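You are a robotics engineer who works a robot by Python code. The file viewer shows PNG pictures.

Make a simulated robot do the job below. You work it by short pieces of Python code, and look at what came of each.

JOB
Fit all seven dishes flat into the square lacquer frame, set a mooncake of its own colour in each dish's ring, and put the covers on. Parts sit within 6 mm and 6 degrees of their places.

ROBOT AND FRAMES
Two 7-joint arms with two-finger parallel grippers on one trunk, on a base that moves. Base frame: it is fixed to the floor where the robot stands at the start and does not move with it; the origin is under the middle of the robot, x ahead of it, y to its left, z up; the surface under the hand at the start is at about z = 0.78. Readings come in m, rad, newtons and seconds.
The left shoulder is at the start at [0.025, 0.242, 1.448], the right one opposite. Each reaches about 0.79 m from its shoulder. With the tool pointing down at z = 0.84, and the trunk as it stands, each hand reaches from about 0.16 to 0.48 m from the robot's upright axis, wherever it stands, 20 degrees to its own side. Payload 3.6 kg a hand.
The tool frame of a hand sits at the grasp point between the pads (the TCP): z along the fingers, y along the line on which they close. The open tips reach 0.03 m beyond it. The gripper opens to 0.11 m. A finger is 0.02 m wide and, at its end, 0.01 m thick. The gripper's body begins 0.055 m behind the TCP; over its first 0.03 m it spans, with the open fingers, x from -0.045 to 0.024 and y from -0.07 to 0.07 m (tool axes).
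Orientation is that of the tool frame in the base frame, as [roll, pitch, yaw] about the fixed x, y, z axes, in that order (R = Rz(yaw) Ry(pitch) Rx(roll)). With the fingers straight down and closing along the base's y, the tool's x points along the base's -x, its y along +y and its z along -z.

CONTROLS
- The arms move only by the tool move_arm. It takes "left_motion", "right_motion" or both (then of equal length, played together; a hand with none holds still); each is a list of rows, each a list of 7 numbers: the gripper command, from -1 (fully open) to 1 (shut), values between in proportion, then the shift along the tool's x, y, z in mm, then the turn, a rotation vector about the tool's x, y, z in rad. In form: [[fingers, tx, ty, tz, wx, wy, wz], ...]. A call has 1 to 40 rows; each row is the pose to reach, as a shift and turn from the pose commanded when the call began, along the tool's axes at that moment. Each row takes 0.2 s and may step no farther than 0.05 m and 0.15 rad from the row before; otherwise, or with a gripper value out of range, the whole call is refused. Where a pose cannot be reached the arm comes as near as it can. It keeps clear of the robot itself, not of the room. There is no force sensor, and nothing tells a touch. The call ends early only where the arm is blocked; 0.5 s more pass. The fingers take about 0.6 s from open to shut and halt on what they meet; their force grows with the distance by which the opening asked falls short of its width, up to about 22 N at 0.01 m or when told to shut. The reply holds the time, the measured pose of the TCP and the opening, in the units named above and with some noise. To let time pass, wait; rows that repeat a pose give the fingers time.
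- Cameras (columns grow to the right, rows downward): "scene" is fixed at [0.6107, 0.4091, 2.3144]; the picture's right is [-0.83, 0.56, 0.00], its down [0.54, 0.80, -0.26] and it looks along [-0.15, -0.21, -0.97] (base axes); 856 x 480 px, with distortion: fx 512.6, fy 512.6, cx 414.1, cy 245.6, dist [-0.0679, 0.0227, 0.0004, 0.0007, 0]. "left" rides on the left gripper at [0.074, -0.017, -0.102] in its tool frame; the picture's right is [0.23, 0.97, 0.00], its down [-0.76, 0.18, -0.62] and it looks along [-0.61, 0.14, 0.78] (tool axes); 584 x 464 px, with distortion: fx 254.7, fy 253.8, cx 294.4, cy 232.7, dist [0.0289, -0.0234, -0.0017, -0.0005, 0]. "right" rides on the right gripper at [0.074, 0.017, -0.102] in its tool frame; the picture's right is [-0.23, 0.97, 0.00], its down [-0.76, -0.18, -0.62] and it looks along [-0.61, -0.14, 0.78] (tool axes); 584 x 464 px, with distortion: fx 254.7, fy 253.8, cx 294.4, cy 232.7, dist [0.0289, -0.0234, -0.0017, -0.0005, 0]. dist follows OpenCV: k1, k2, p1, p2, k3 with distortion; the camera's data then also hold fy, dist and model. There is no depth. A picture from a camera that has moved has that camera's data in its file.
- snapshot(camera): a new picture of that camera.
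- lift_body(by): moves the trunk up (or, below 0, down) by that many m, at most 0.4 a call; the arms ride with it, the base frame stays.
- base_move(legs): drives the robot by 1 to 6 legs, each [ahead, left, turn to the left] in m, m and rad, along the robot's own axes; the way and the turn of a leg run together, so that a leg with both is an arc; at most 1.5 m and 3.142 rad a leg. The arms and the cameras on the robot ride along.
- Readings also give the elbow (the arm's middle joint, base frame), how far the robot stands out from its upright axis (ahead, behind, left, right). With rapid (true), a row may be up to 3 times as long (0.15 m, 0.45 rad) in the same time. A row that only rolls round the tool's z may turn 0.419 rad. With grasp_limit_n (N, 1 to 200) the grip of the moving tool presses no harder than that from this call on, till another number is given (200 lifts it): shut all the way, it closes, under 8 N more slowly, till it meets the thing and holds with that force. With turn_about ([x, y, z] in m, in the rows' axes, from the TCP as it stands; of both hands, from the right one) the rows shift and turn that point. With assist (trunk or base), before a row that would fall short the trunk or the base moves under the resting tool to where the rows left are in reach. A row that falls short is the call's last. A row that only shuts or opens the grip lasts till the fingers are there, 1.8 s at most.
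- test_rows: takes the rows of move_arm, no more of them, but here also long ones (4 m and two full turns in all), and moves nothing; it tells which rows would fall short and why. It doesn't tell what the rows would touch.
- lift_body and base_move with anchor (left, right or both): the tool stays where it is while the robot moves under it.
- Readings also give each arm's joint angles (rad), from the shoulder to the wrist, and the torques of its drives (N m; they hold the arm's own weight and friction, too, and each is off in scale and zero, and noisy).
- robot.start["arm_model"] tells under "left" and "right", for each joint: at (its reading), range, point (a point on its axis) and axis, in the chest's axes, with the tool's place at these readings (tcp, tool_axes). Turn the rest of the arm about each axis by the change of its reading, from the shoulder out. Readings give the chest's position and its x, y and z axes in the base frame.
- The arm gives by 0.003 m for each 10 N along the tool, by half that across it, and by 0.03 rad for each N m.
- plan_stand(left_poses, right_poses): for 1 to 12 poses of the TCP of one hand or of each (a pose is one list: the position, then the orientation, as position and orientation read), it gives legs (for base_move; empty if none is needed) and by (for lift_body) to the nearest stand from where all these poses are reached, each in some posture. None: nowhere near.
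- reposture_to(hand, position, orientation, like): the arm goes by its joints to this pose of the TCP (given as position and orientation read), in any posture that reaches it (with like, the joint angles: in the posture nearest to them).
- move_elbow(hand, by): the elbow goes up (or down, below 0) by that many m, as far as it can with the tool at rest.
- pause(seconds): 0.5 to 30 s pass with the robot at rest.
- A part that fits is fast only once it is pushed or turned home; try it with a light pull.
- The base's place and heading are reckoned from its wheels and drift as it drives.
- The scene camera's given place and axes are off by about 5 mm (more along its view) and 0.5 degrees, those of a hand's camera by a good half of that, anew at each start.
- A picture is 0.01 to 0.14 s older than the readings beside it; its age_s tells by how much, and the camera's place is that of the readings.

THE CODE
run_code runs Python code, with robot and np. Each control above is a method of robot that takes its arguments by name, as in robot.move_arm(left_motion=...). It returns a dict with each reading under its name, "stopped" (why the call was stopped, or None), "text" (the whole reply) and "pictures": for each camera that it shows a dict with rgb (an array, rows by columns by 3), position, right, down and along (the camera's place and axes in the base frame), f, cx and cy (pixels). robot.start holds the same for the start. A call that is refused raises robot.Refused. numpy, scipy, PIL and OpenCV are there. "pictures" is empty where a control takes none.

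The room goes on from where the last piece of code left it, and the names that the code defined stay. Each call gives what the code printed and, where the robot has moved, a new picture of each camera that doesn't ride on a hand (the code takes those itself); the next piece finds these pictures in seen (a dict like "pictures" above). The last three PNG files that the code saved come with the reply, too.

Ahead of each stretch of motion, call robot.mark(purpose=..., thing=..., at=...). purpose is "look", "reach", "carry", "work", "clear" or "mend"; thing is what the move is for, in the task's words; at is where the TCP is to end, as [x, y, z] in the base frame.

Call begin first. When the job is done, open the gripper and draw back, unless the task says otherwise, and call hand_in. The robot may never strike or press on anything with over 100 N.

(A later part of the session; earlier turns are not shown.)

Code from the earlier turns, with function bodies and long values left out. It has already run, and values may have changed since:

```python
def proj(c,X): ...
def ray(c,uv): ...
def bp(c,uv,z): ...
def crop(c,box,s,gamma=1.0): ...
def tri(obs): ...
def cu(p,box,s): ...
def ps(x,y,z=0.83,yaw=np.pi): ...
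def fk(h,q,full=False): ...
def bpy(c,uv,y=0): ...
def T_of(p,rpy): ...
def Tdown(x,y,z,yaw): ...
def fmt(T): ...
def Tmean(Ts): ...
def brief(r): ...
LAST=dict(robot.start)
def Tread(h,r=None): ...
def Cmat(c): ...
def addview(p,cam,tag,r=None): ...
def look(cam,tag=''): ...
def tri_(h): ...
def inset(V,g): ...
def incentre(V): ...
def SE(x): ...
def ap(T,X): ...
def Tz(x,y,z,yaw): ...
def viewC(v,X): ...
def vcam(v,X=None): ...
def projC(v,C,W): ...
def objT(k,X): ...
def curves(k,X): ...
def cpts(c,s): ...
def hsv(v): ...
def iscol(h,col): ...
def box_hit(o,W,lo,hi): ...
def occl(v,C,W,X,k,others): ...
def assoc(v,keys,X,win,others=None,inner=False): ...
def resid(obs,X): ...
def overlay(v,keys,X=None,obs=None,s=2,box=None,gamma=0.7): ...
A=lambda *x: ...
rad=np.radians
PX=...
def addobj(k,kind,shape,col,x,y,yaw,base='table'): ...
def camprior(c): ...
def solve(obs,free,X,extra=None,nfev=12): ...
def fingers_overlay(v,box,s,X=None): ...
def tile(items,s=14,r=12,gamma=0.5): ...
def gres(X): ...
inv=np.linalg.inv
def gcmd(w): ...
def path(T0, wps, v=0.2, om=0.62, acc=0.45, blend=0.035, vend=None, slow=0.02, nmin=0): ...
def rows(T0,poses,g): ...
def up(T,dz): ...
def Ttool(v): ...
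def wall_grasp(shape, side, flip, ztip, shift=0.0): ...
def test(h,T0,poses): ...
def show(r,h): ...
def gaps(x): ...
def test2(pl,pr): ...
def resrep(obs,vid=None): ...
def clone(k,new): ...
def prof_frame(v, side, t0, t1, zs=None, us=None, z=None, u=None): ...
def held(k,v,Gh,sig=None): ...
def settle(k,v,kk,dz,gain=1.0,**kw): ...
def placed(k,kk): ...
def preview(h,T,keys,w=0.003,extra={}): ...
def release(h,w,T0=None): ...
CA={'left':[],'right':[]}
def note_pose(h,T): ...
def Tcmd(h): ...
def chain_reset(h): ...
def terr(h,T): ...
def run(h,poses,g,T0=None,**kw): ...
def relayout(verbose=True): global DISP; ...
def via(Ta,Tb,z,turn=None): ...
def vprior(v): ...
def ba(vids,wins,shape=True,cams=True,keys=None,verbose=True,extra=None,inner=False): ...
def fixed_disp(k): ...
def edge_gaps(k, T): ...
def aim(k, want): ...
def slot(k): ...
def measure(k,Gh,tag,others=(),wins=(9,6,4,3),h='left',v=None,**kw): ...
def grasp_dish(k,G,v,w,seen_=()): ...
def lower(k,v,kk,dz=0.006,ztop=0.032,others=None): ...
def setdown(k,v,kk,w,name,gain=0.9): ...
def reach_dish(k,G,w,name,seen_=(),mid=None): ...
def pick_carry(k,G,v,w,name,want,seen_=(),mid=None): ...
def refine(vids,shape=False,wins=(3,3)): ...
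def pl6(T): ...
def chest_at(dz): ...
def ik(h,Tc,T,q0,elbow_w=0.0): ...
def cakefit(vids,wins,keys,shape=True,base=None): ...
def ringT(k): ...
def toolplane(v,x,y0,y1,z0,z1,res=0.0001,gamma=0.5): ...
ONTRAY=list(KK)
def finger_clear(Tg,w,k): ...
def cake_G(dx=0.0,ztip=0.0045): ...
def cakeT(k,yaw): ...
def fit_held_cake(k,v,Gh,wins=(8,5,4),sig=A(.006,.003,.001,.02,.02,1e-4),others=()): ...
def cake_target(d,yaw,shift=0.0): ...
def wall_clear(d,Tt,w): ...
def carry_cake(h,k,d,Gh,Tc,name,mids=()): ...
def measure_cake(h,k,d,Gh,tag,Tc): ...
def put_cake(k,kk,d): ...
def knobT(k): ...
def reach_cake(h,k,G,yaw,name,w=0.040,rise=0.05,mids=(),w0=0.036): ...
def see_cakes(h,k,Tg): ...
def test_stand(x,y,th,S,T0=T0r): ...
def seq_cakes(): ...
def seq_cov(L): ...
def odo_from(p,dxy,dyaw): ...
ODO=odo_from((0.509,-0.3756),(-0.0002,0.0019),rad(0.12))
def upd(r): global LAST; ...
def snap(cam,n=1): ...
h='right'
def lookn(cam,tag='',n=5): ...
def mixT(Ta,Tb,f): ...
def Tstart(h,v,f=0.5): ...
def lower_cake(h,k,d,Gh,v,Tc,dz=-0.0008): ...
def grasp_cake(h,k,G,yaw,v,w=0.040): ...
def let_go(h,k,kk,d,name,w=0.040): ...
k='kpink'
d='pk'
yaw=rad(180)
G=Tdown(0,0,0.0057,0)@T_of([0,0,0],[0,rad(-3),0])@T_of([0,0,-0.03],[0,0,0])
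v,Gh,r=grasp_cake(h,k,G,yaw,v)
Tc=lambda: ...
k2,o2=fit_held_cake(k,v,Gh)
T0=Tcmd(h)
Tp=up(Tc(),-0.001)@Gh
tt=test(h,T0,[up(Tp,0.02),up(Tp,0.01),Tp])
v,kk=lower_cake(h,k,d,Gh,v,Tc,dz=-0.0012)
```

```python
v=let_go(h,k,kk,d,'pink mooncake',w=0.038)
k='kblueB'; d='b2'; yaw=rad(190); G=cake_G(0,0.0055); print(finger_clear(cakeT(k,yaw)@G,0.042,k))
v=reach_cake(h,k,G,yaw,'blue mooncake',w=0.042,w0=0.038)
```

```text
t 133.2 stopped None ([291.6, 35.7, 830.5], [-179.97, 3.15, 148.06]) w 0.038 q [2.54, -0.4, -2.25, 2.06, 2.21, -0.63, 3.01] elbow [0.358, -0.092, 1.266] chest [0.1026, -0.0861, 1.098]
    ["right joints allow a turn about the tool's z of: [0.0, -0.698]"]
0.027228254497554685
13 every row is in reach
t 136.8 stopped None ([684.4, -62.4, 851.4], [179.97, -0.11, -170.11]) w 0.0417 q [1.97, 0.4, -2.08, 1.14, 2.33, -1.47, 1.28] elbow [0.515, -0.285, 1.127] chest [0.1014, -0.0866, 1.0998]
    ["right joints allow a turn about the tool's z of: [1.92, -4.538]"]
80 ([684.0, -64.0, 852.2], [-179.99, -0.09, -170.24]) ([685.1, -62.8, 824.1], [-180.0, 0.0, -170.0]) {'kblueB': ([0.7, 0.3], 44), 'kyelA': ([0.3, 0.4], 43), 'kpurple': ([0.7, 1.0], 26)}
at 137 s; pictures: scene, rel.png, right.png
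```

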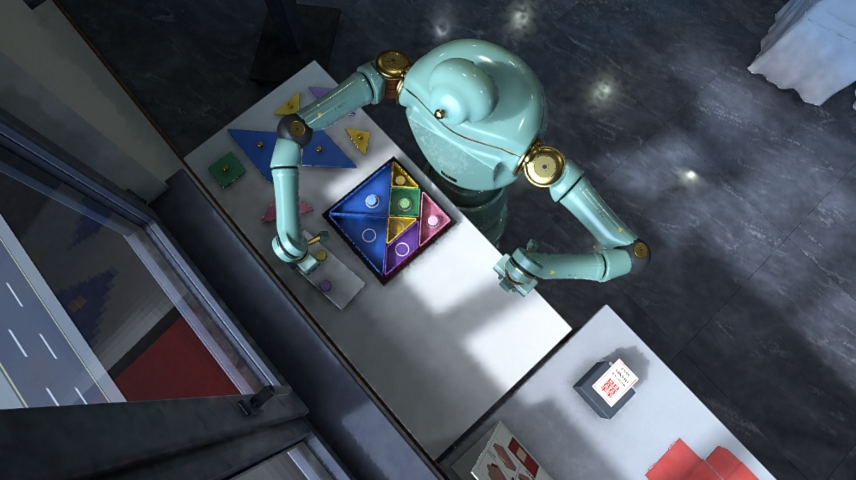

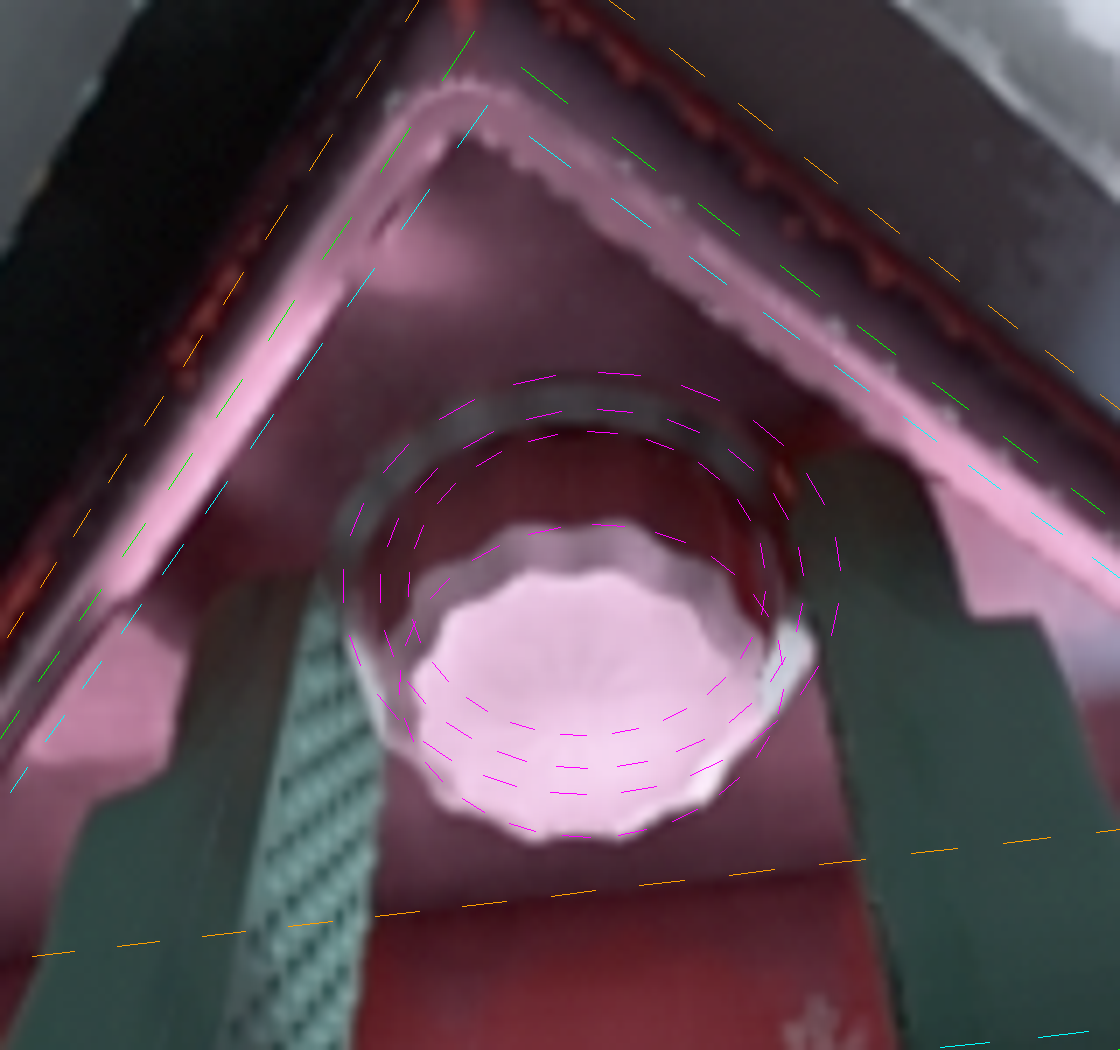

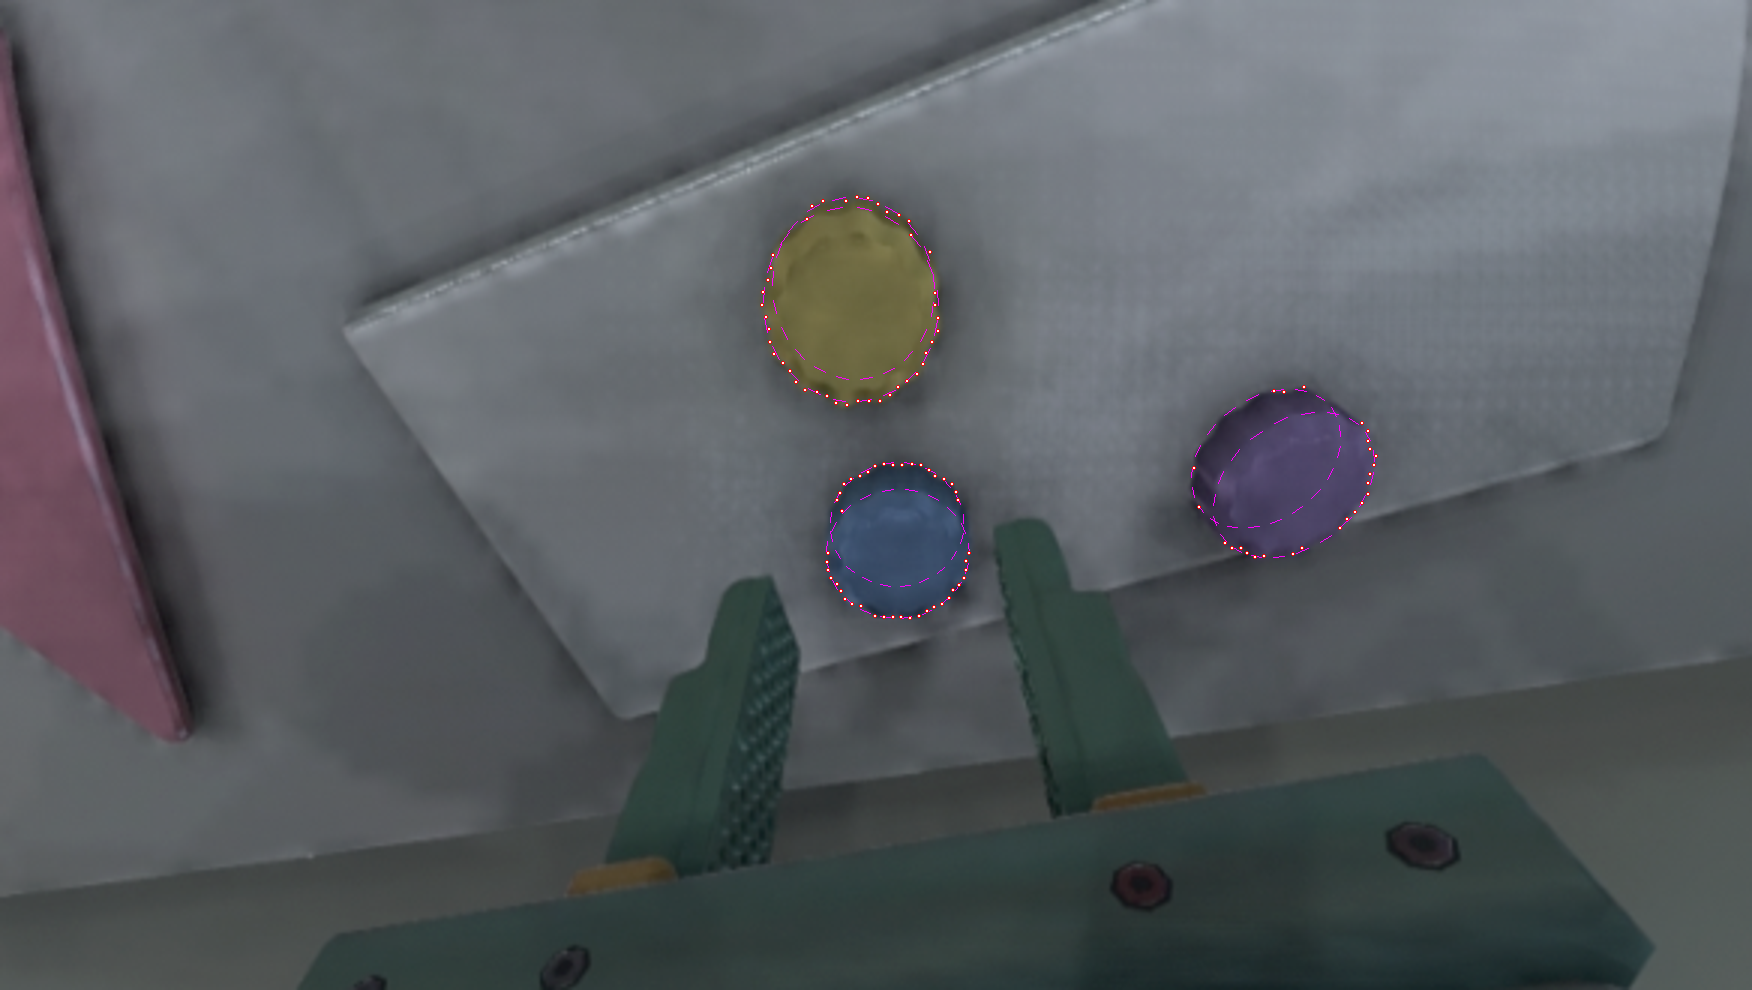

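```python
v,Gh,r=grasp_cake(h,k,G,yaw,v,w=0.042)
assert 0.029<r[h+'_width']<0.033 and np.abs(Gh[:2,3]).max()<0.004
Tc=lambda: cake_target(d,rad(205),0)
v,kk=carry_cake(h,k,d,Gh,Tc,'blue mooncake')
print(fmt(Ttool(v)),fmt(Tread(h)))
```

```text
t 139.5 stopped None ([685.5, -61.2, 826.1], [179.85, -0.11, -170.11]) w 0.03 q [1.91, 0.38, -2.07, 1.1, 2.29, -1.43, 1.25] elbow [0.518, -0.281, 1.112] chest [0.1013, -0.0866, 1.0999]
    ["right joints allow a turn about the tool's z of: [1.92, -4.363]"]
81 ([685.9, -62.6, 825.8], [179.95, 0.01, -170.17]) ([685.8, -62.6, 824.1], [-180.0, 0.0, -170.0]) Gh ([0.4, -0.4, 37.0], [180.0, -0.01, 0.0]) n 25 ('track err', [-0.5, -0.6, 2.4, 0.3, 1.1, -5.2])
planned finger clearance [23.6, 30.6] [21.6, 29.6]
every row is in reach
t 141.8 stopped None ([481.0, -39.2, 864.4], [179.97, -0.06, -154.87]) w 0.03 q [2.18, 0.42, -2.13, 1.96, 2.12, -1.28, 1.7] elbow [0.508, -0.3, 1.184] chest [0.1014, -0.0849, 1.0968]
    ["right joints allow a turn about the tool's z of: [1.745, -5.411]"]
view 82 n 427 med 0.27 corr [ 1.8 -0.3  1.6 -0.5  2.  -2.1] dish moved [ 0.1  0.1 -0.1]
  cake off target ([0.5, -0.6, 32.6], [-0.03, -0.12, 0.09]) finger clear [23.5, 30.8] ('track err', [-0.5, 0.4, -1.3, -0.3, 2.1, 1.5])
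([481.1, -38.1, 864.9], [179.97, -0.13, -154.91]) ([481.0, -39.2, 864.4], [179.97, -0.06, -154.87])
at 142 s; pictures: scene, right.png, grip.png
```

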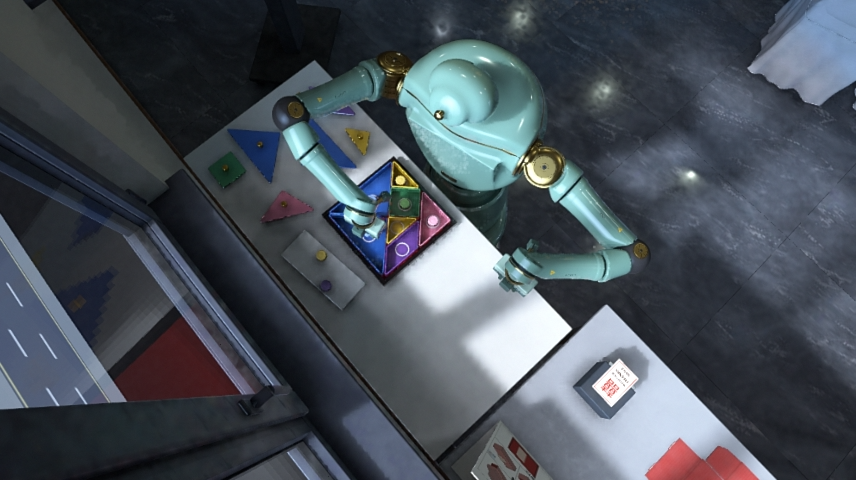

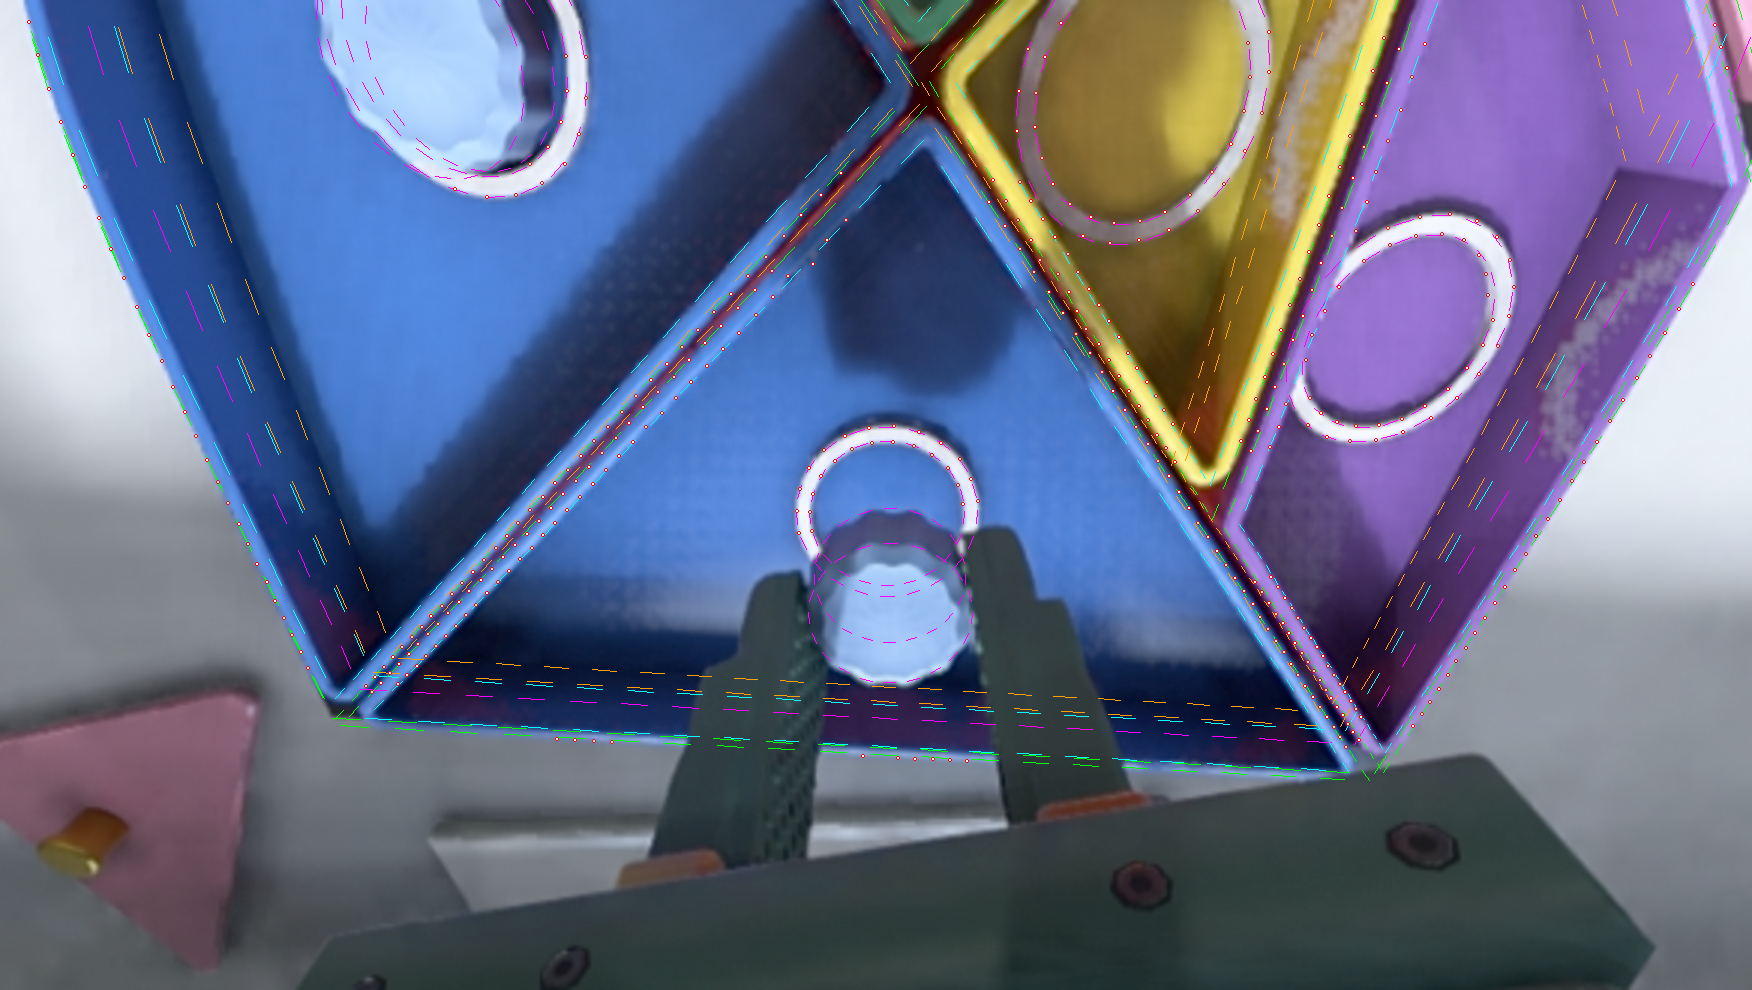

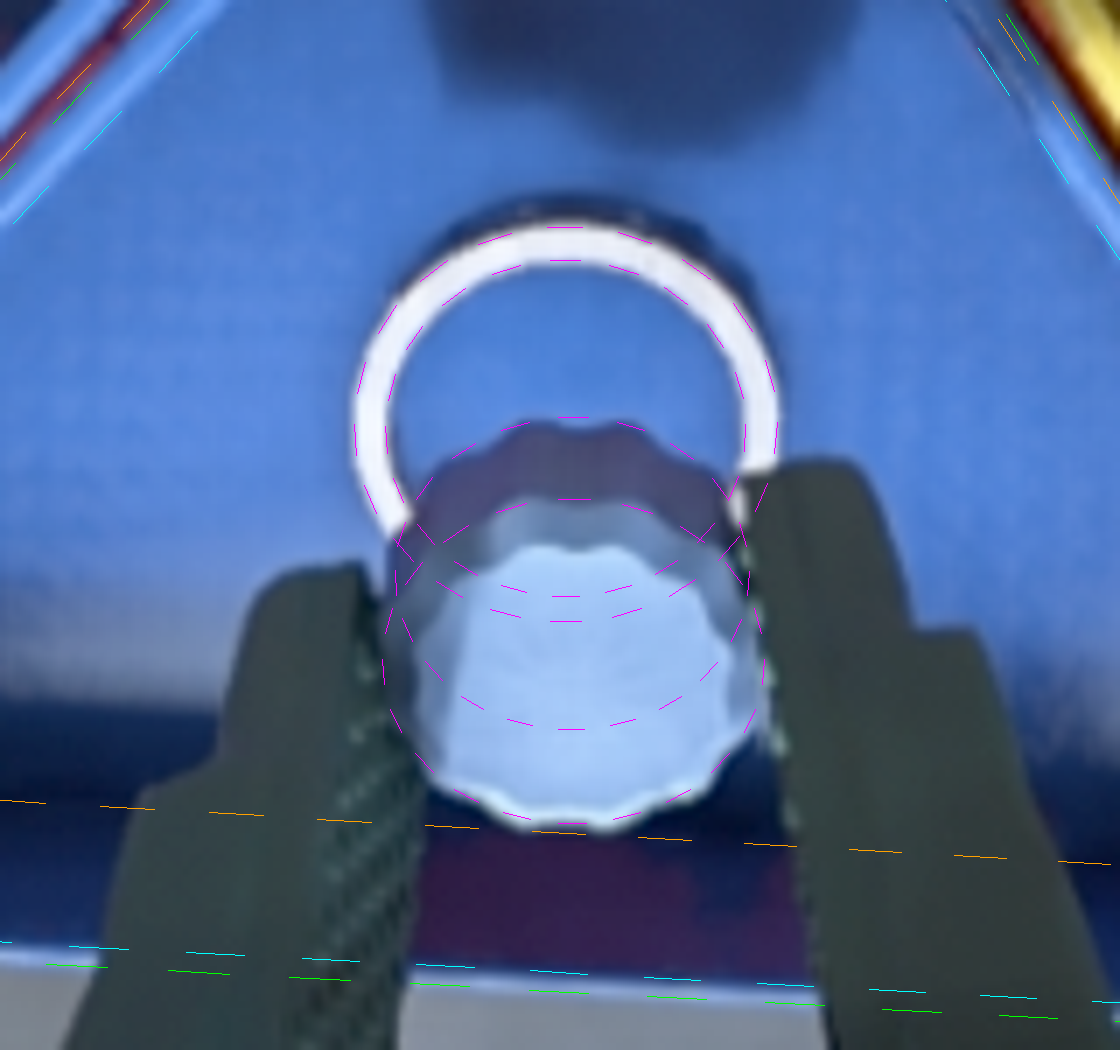

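```python
v,kk=lower_cake(h,k,d,Gh,v,Tc,dz=-0.0013)
print(fmt(Ttool(v)),fmt(Tread(h)))
```

```text
t 143.2 stopped None ([481.1, -39.3, 832.1], [-179.97, -0.06, -154.87]) w 0.03 q [2.11, 0.4, -2.15, 1.94, 2.02, -1.23, 1.71] elbow [0.509, -0.293, 1.162] chest [0.1014, -0.085, 1.0968]
    ["right joints allow a turn about the tool's z of: [1.571, -5.061]"]
view 83 n 365 med 0.31 corr [ 2.  -0.2  1.6  3.2  2.4 -0.8] dish moved [-0.1 -0.1  0.1]
  cake off target ([0.1, -0.5, -0.9], [-0.1, -0.23, 0.12]) finger clear [23.8, 31.1] ('track err', [-0.5, 0.5, -0.2, -0.2, 5.3, 2.7])
([481.5, -38.1, 831.4], [179.89, -0.24, -154.88]) ([481.1, -39.3, 832.1], [-179.97, -0.06, -154.87])
at 143 s; pictures: scene, right.png, grip.png
```

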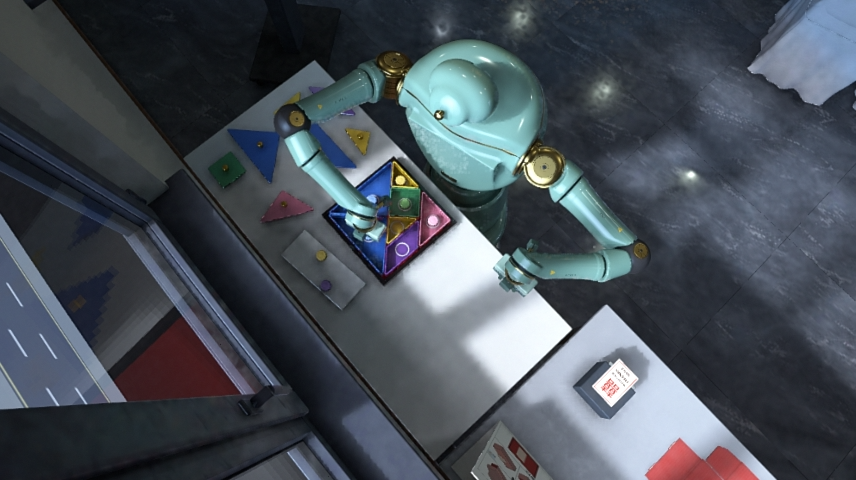

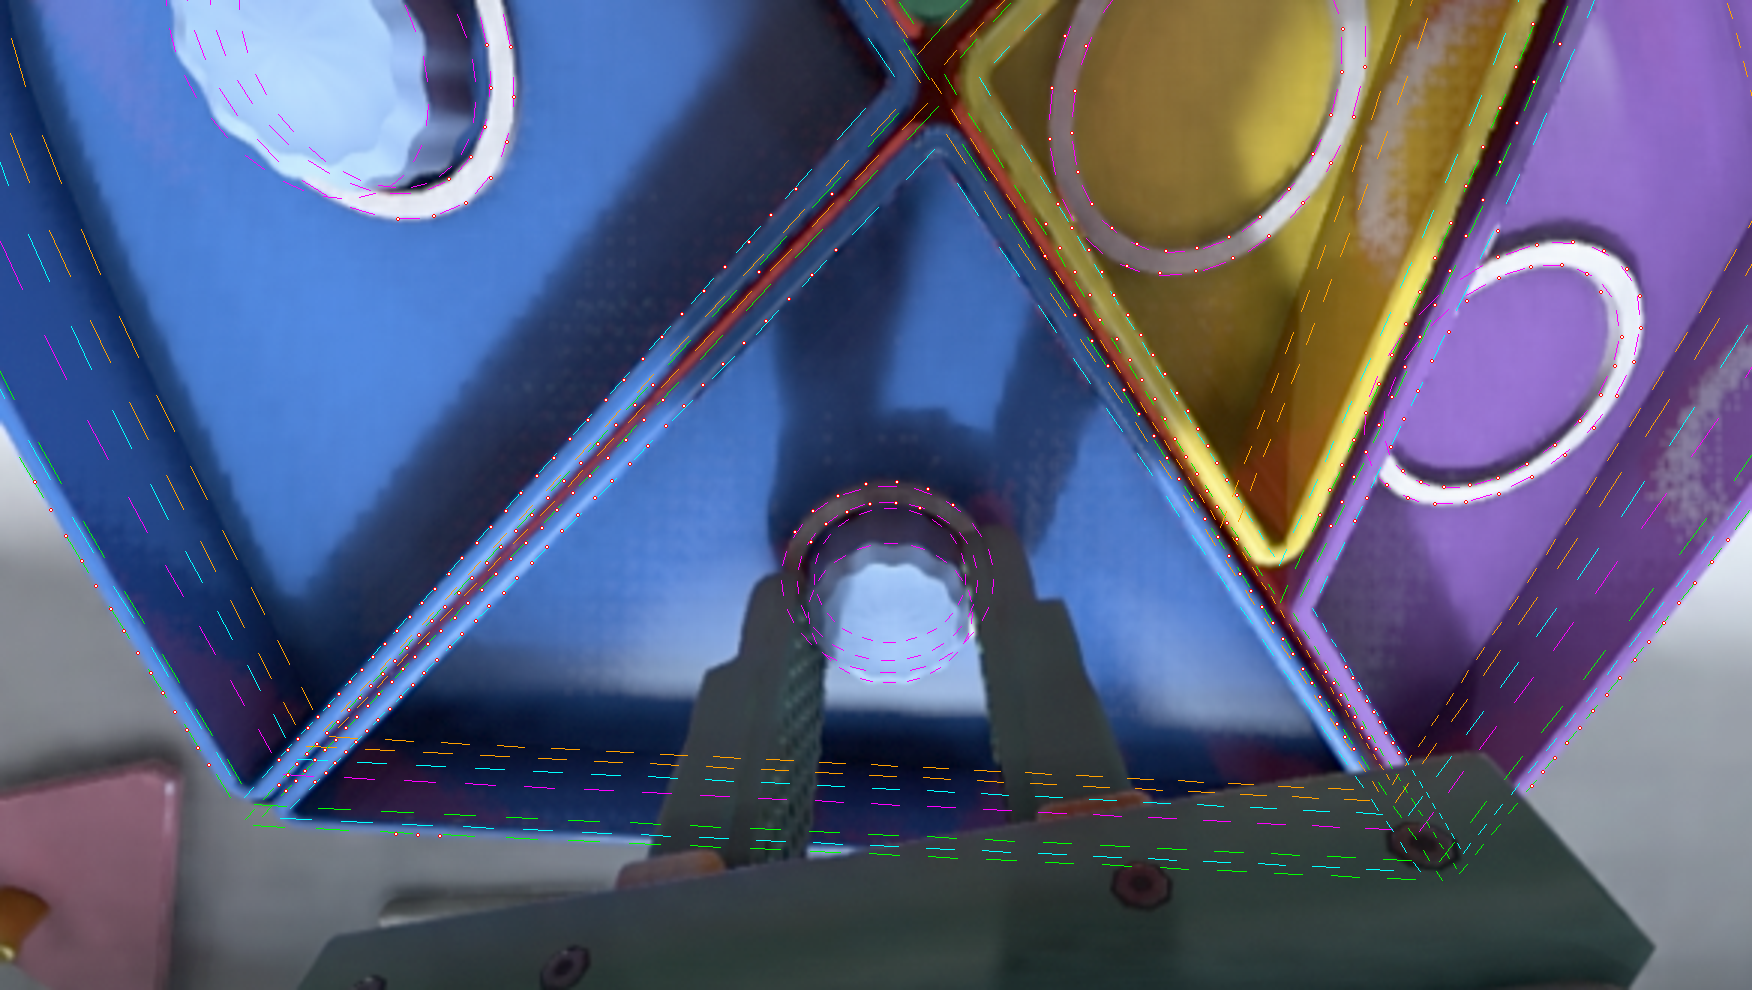

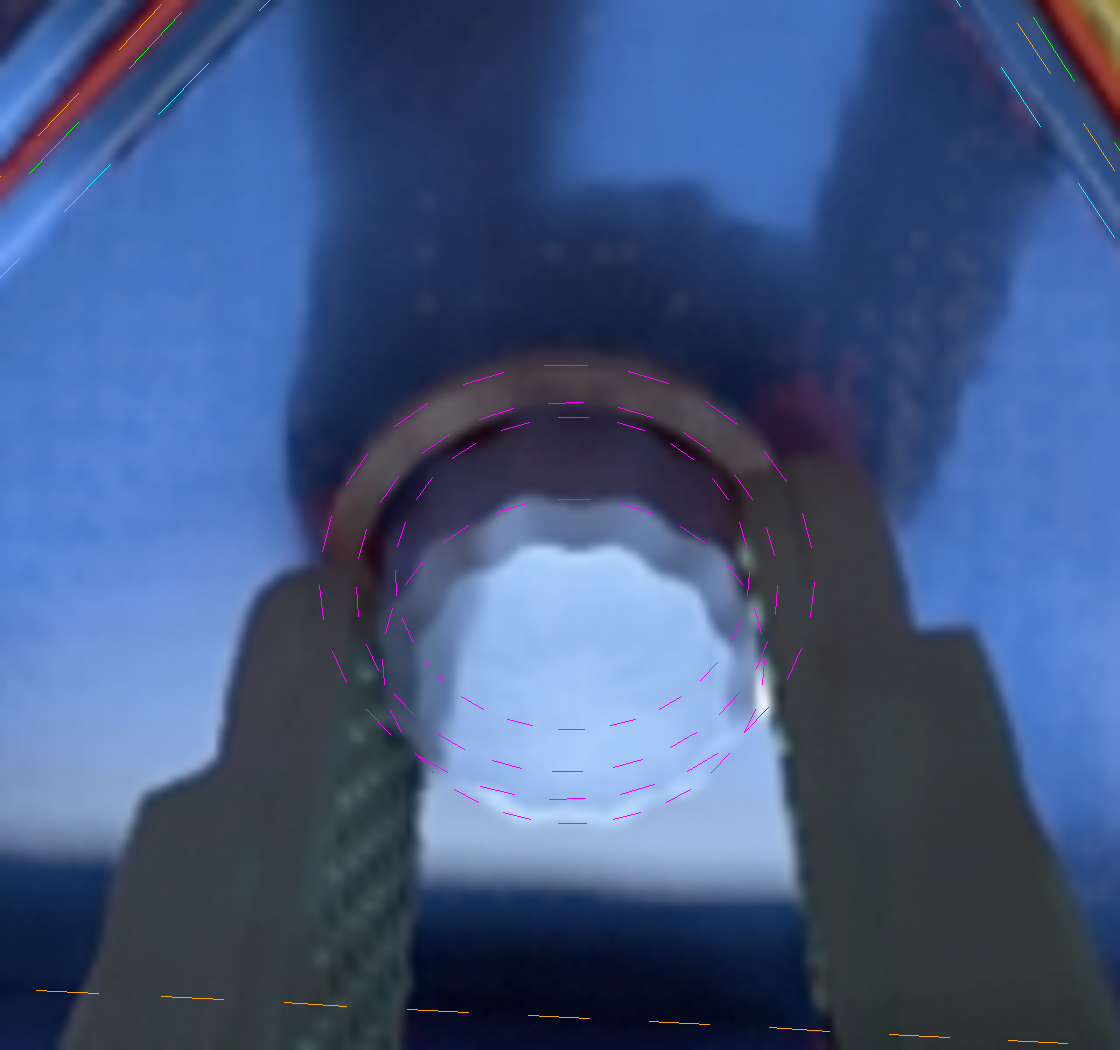

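```python
v=let_go(h,k,kk,d,'blue mooncake',w=0.040)
k='kyelA'; d='y2'; yaw=rad(245); G=cake_G(-0.0056,0.0052); print(finger_clear(cakeT(k,yaw)@G,0.040,k))
yp=PX['y2P'][2]+np.pi/2; print(np.degrees(yp))
for sh in (0,-0.001,-0.002): print(sh,wall_clear(d,cake_target(d,yp,sh)@G,0.0315),wall_clear(d,cake_target(d,yp,sh)@G,0.036))
v=reach_cake(h,k,G,yaw,'yellow mooncake',w=0.040,w0=0.040)
```

```text
t 143.8 stopped None ([480.9, -39.5, 832.8], [-179.97, -0.17, -154.87]) w 0.0398 q [2.11, 0.4, -2.15, 1.94, 2.02, -1.23, 1.7] elbow [0.509, -0.293, 1.162] chest [0.1014, -0.0849, 1.0968]
    ["right joints allow a turn about the tool's z of: [1.571, -5.061]"]
0.06633990938227294
-82.2695169483296
0 [2.7, 2.7] [1.1, 1.1]
-0.001 [3.4, 3.4] [1.8, 1.8]
-0.002 [4.1, 4.1] [2.5, 2.5]
9 every row is in reach
t 146.2 stopped None ([637.4, -64.6, 850.1], [-179.79, 0.17, -114.7]) w 0.0398 q [1.93, 0.51, -1.94, 1.42, 2.17, -1.52, 0.55] elbow [0.521, -0.322, 1.12] chest [0.1015, -0.085, 1.0968]
    ["right joints allow a turn about the tool's z of: [2.793, -3.84]"]
85 ([637.2, -64.7, 850.7], [-179.8, 0.27, -115.04]) ([638.9, -63.3, 823.8], [-180.0, 0.0, -115.0]) {'kyelA': ([0.3, -0.1], 45), 'kpurple': ([0.0, 0.0], 0)}
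at 146 s; pictures: scene, rel.png, right.png
```

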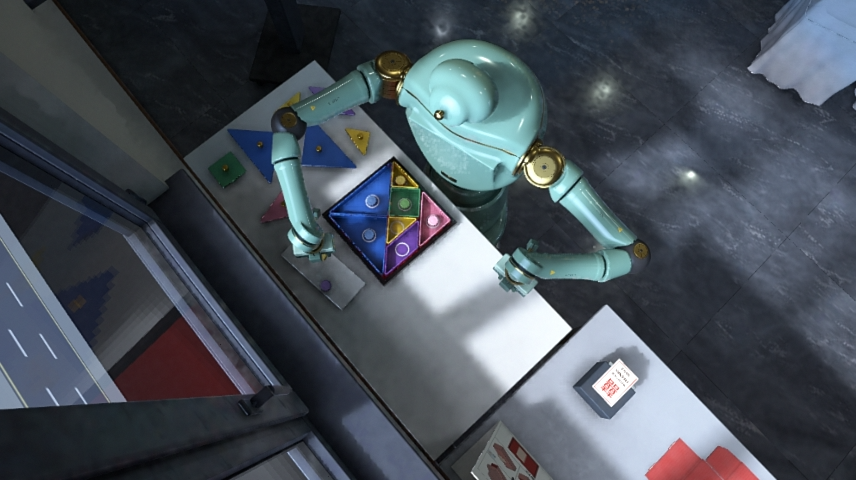

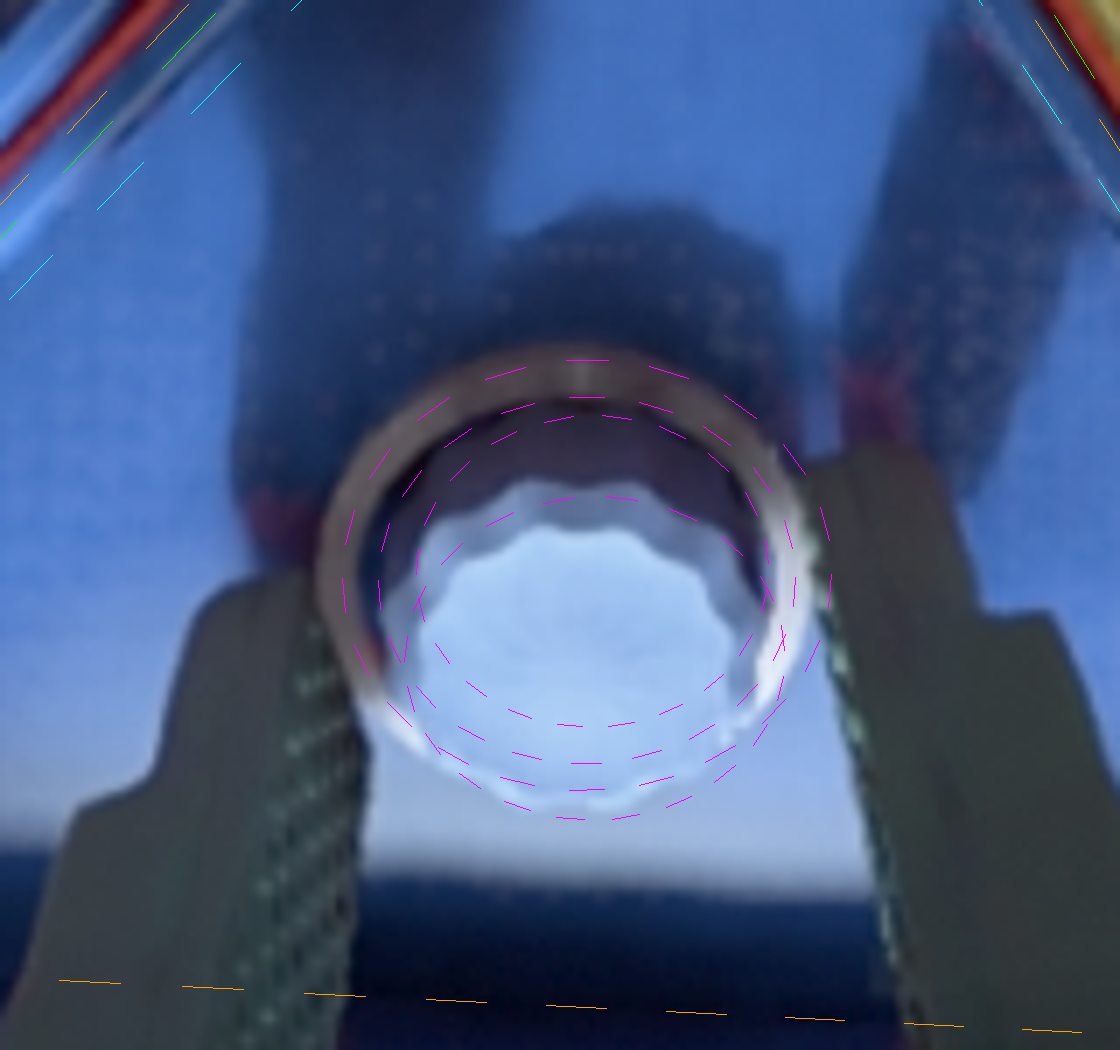

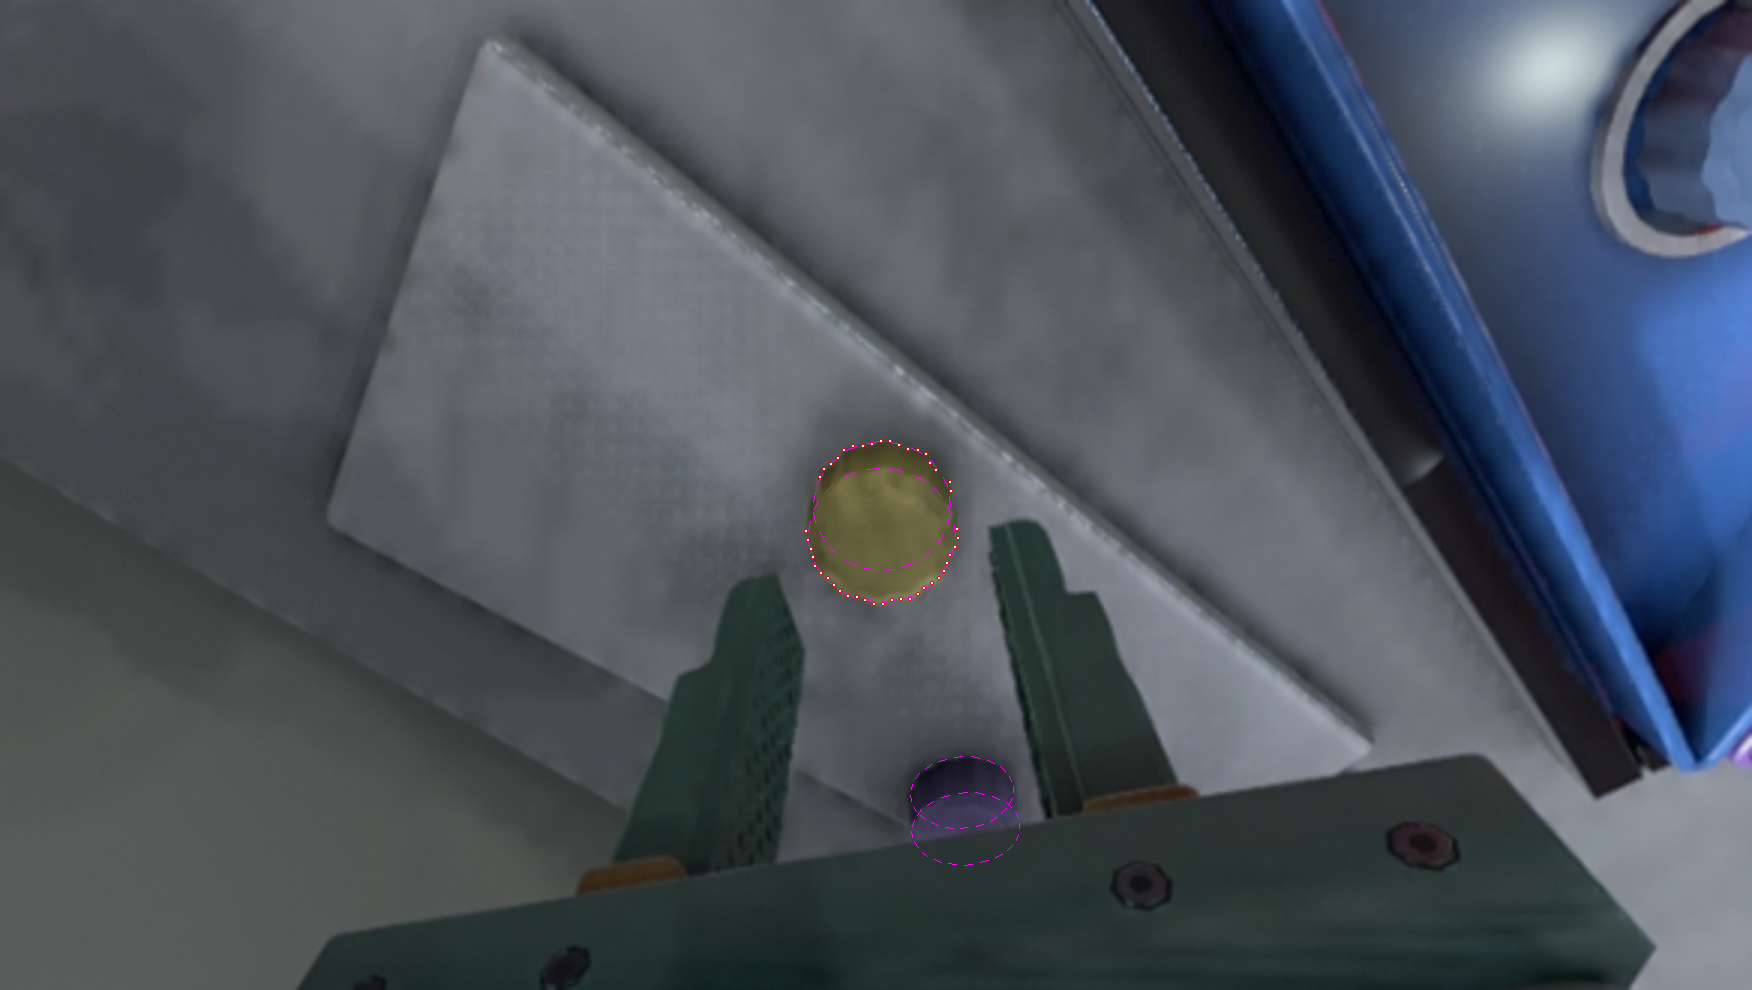

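```python
def shift_odo(dxy,views=(),objs=()):
    global ODO,LAST
    S=Tz(dxy[0],dxy[1],0,0); ODO=S@ODO
    for hh in('left','right'): LAST[hh+'_position']=LAST[hh+'_position']+np.r_[dxy,0]
    for w in views:
        w['position']=w['position']+np.r_[dxy,0]
        for hh in('left','right'): w['r'][hh+'_position']=w['r'][hh+'_position']+np.r_[dxy,0]
    for j in objs: PX[j][:2]+=dxy
    for i,(D,Tm) in enumerate(CA['right']): CA['right'][i]=(D,Tz(0.75*dxy[0],0.75*dxy[1],0,0)@Tm)
shift_odo(A(0.00025,0.0012),[v],ONTRAY)
print(fmt(Tcmd(h)),fmt(Ttool(v)),fmt(Tread(h)))
v,Gh,r=grasp_cake(h,k,G,yaw,v,w=0.040)
```

```text
([639.0, -62.4, 849.9], [-179.99, 0.01, -115.0]) ([637.2, -64.7, 850.7], [-179.8, 0.27, -115.04]) ([637.6, -63.4, 850.1], [-179.79, 0.17, -114.7])
t 148.7 stopped None ([641.5, -59.8, 824.6], [179.97, -0.23, -114.82]) w 0.0308 q [1.88, 0.48, -1.96, 1.36, 2.14, -1.48, 0.51] elbow [0.518, -0.311, 1.104] chest [0.1007, -0.0863, 1.0986]
    ["right joints allow a turn about the tool's z of: [2.793, -3.665]"]
86 ([641.6, -60.4, 824.8], [-179.92, -0.14, -114.92]) ([639.4, -62.2, 823.8], [-180.0, 0.0, -115.0]) Gh ([-6.7, -0.6, 36.0], [179.98, 0.01, -0.0]) n 30 ('track err', [1.1, 0.4, 1.4, -1.2, -2.9, 0.8])
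at 149 s; pictures: scene, grip.png
```

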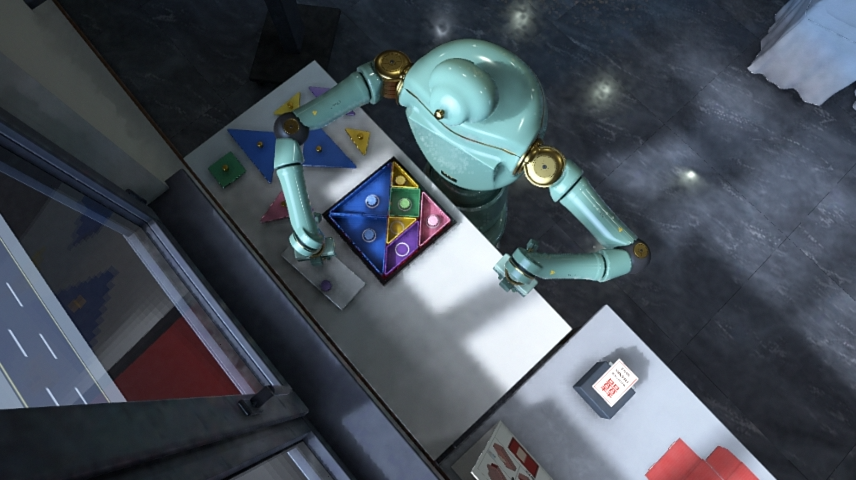

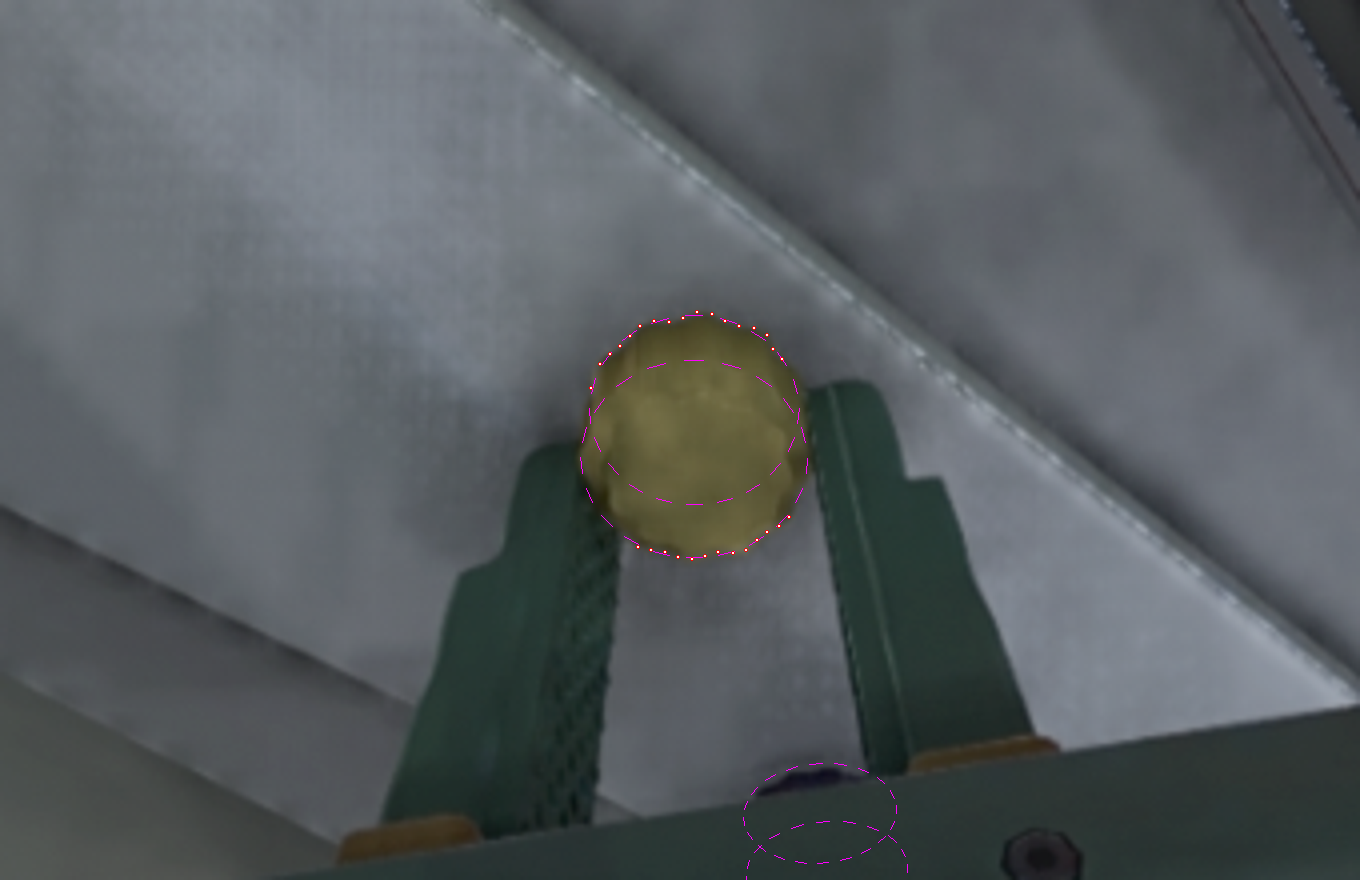

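```python
Tc=lambda: cake_target(d,PX['y2P'][2]+np.pi/2,-0.0005)
v,kk=carry_cake(h,k,d,Gh,Tc,'yellow mooncake')
print(fmt(Ttool(v)),fmt(Tread(h)))
```

```text
planned finger clearance [3.3, 4.2] [1.7, 2.6]
every row is in reach
t 151.8 stopped None ([396.1, -5.1, 865.4], [-179.85, 0.11, -82.39]) w 0.0308 q [2.02, 0.3, -1.92, 2.08, 2.04, -1.46, 0.83] elbow [0.513, -0.258, 1.152] chest [0.1002, -0.0871, 1.1004]
    ["right joints allow a turn about the tool's z of: [3.142, -4.538]"]
view 87 n 439 med 0.30 corr [-1.4 -0.7  0.9 -1.7  0.2 -2.9] dish moved [-0.2 -0.1 -0.1]
  cake off target ([1.0, -0.4, 33.5], [0.17, 0.04, 0.01]) finger clear [2.5, 4.1] ('track err', [-0.5, -1.0, -0.5, 1.0, -2.7, -1.2])
([395.5, -5.2, 864.8], [-179.85, 0.05, -82.33]) ([396.1, -5.1, 865.4], [-179.85, 0.11, -82.39])
at 152 s; pictures: scene, right.png, grip.png
```

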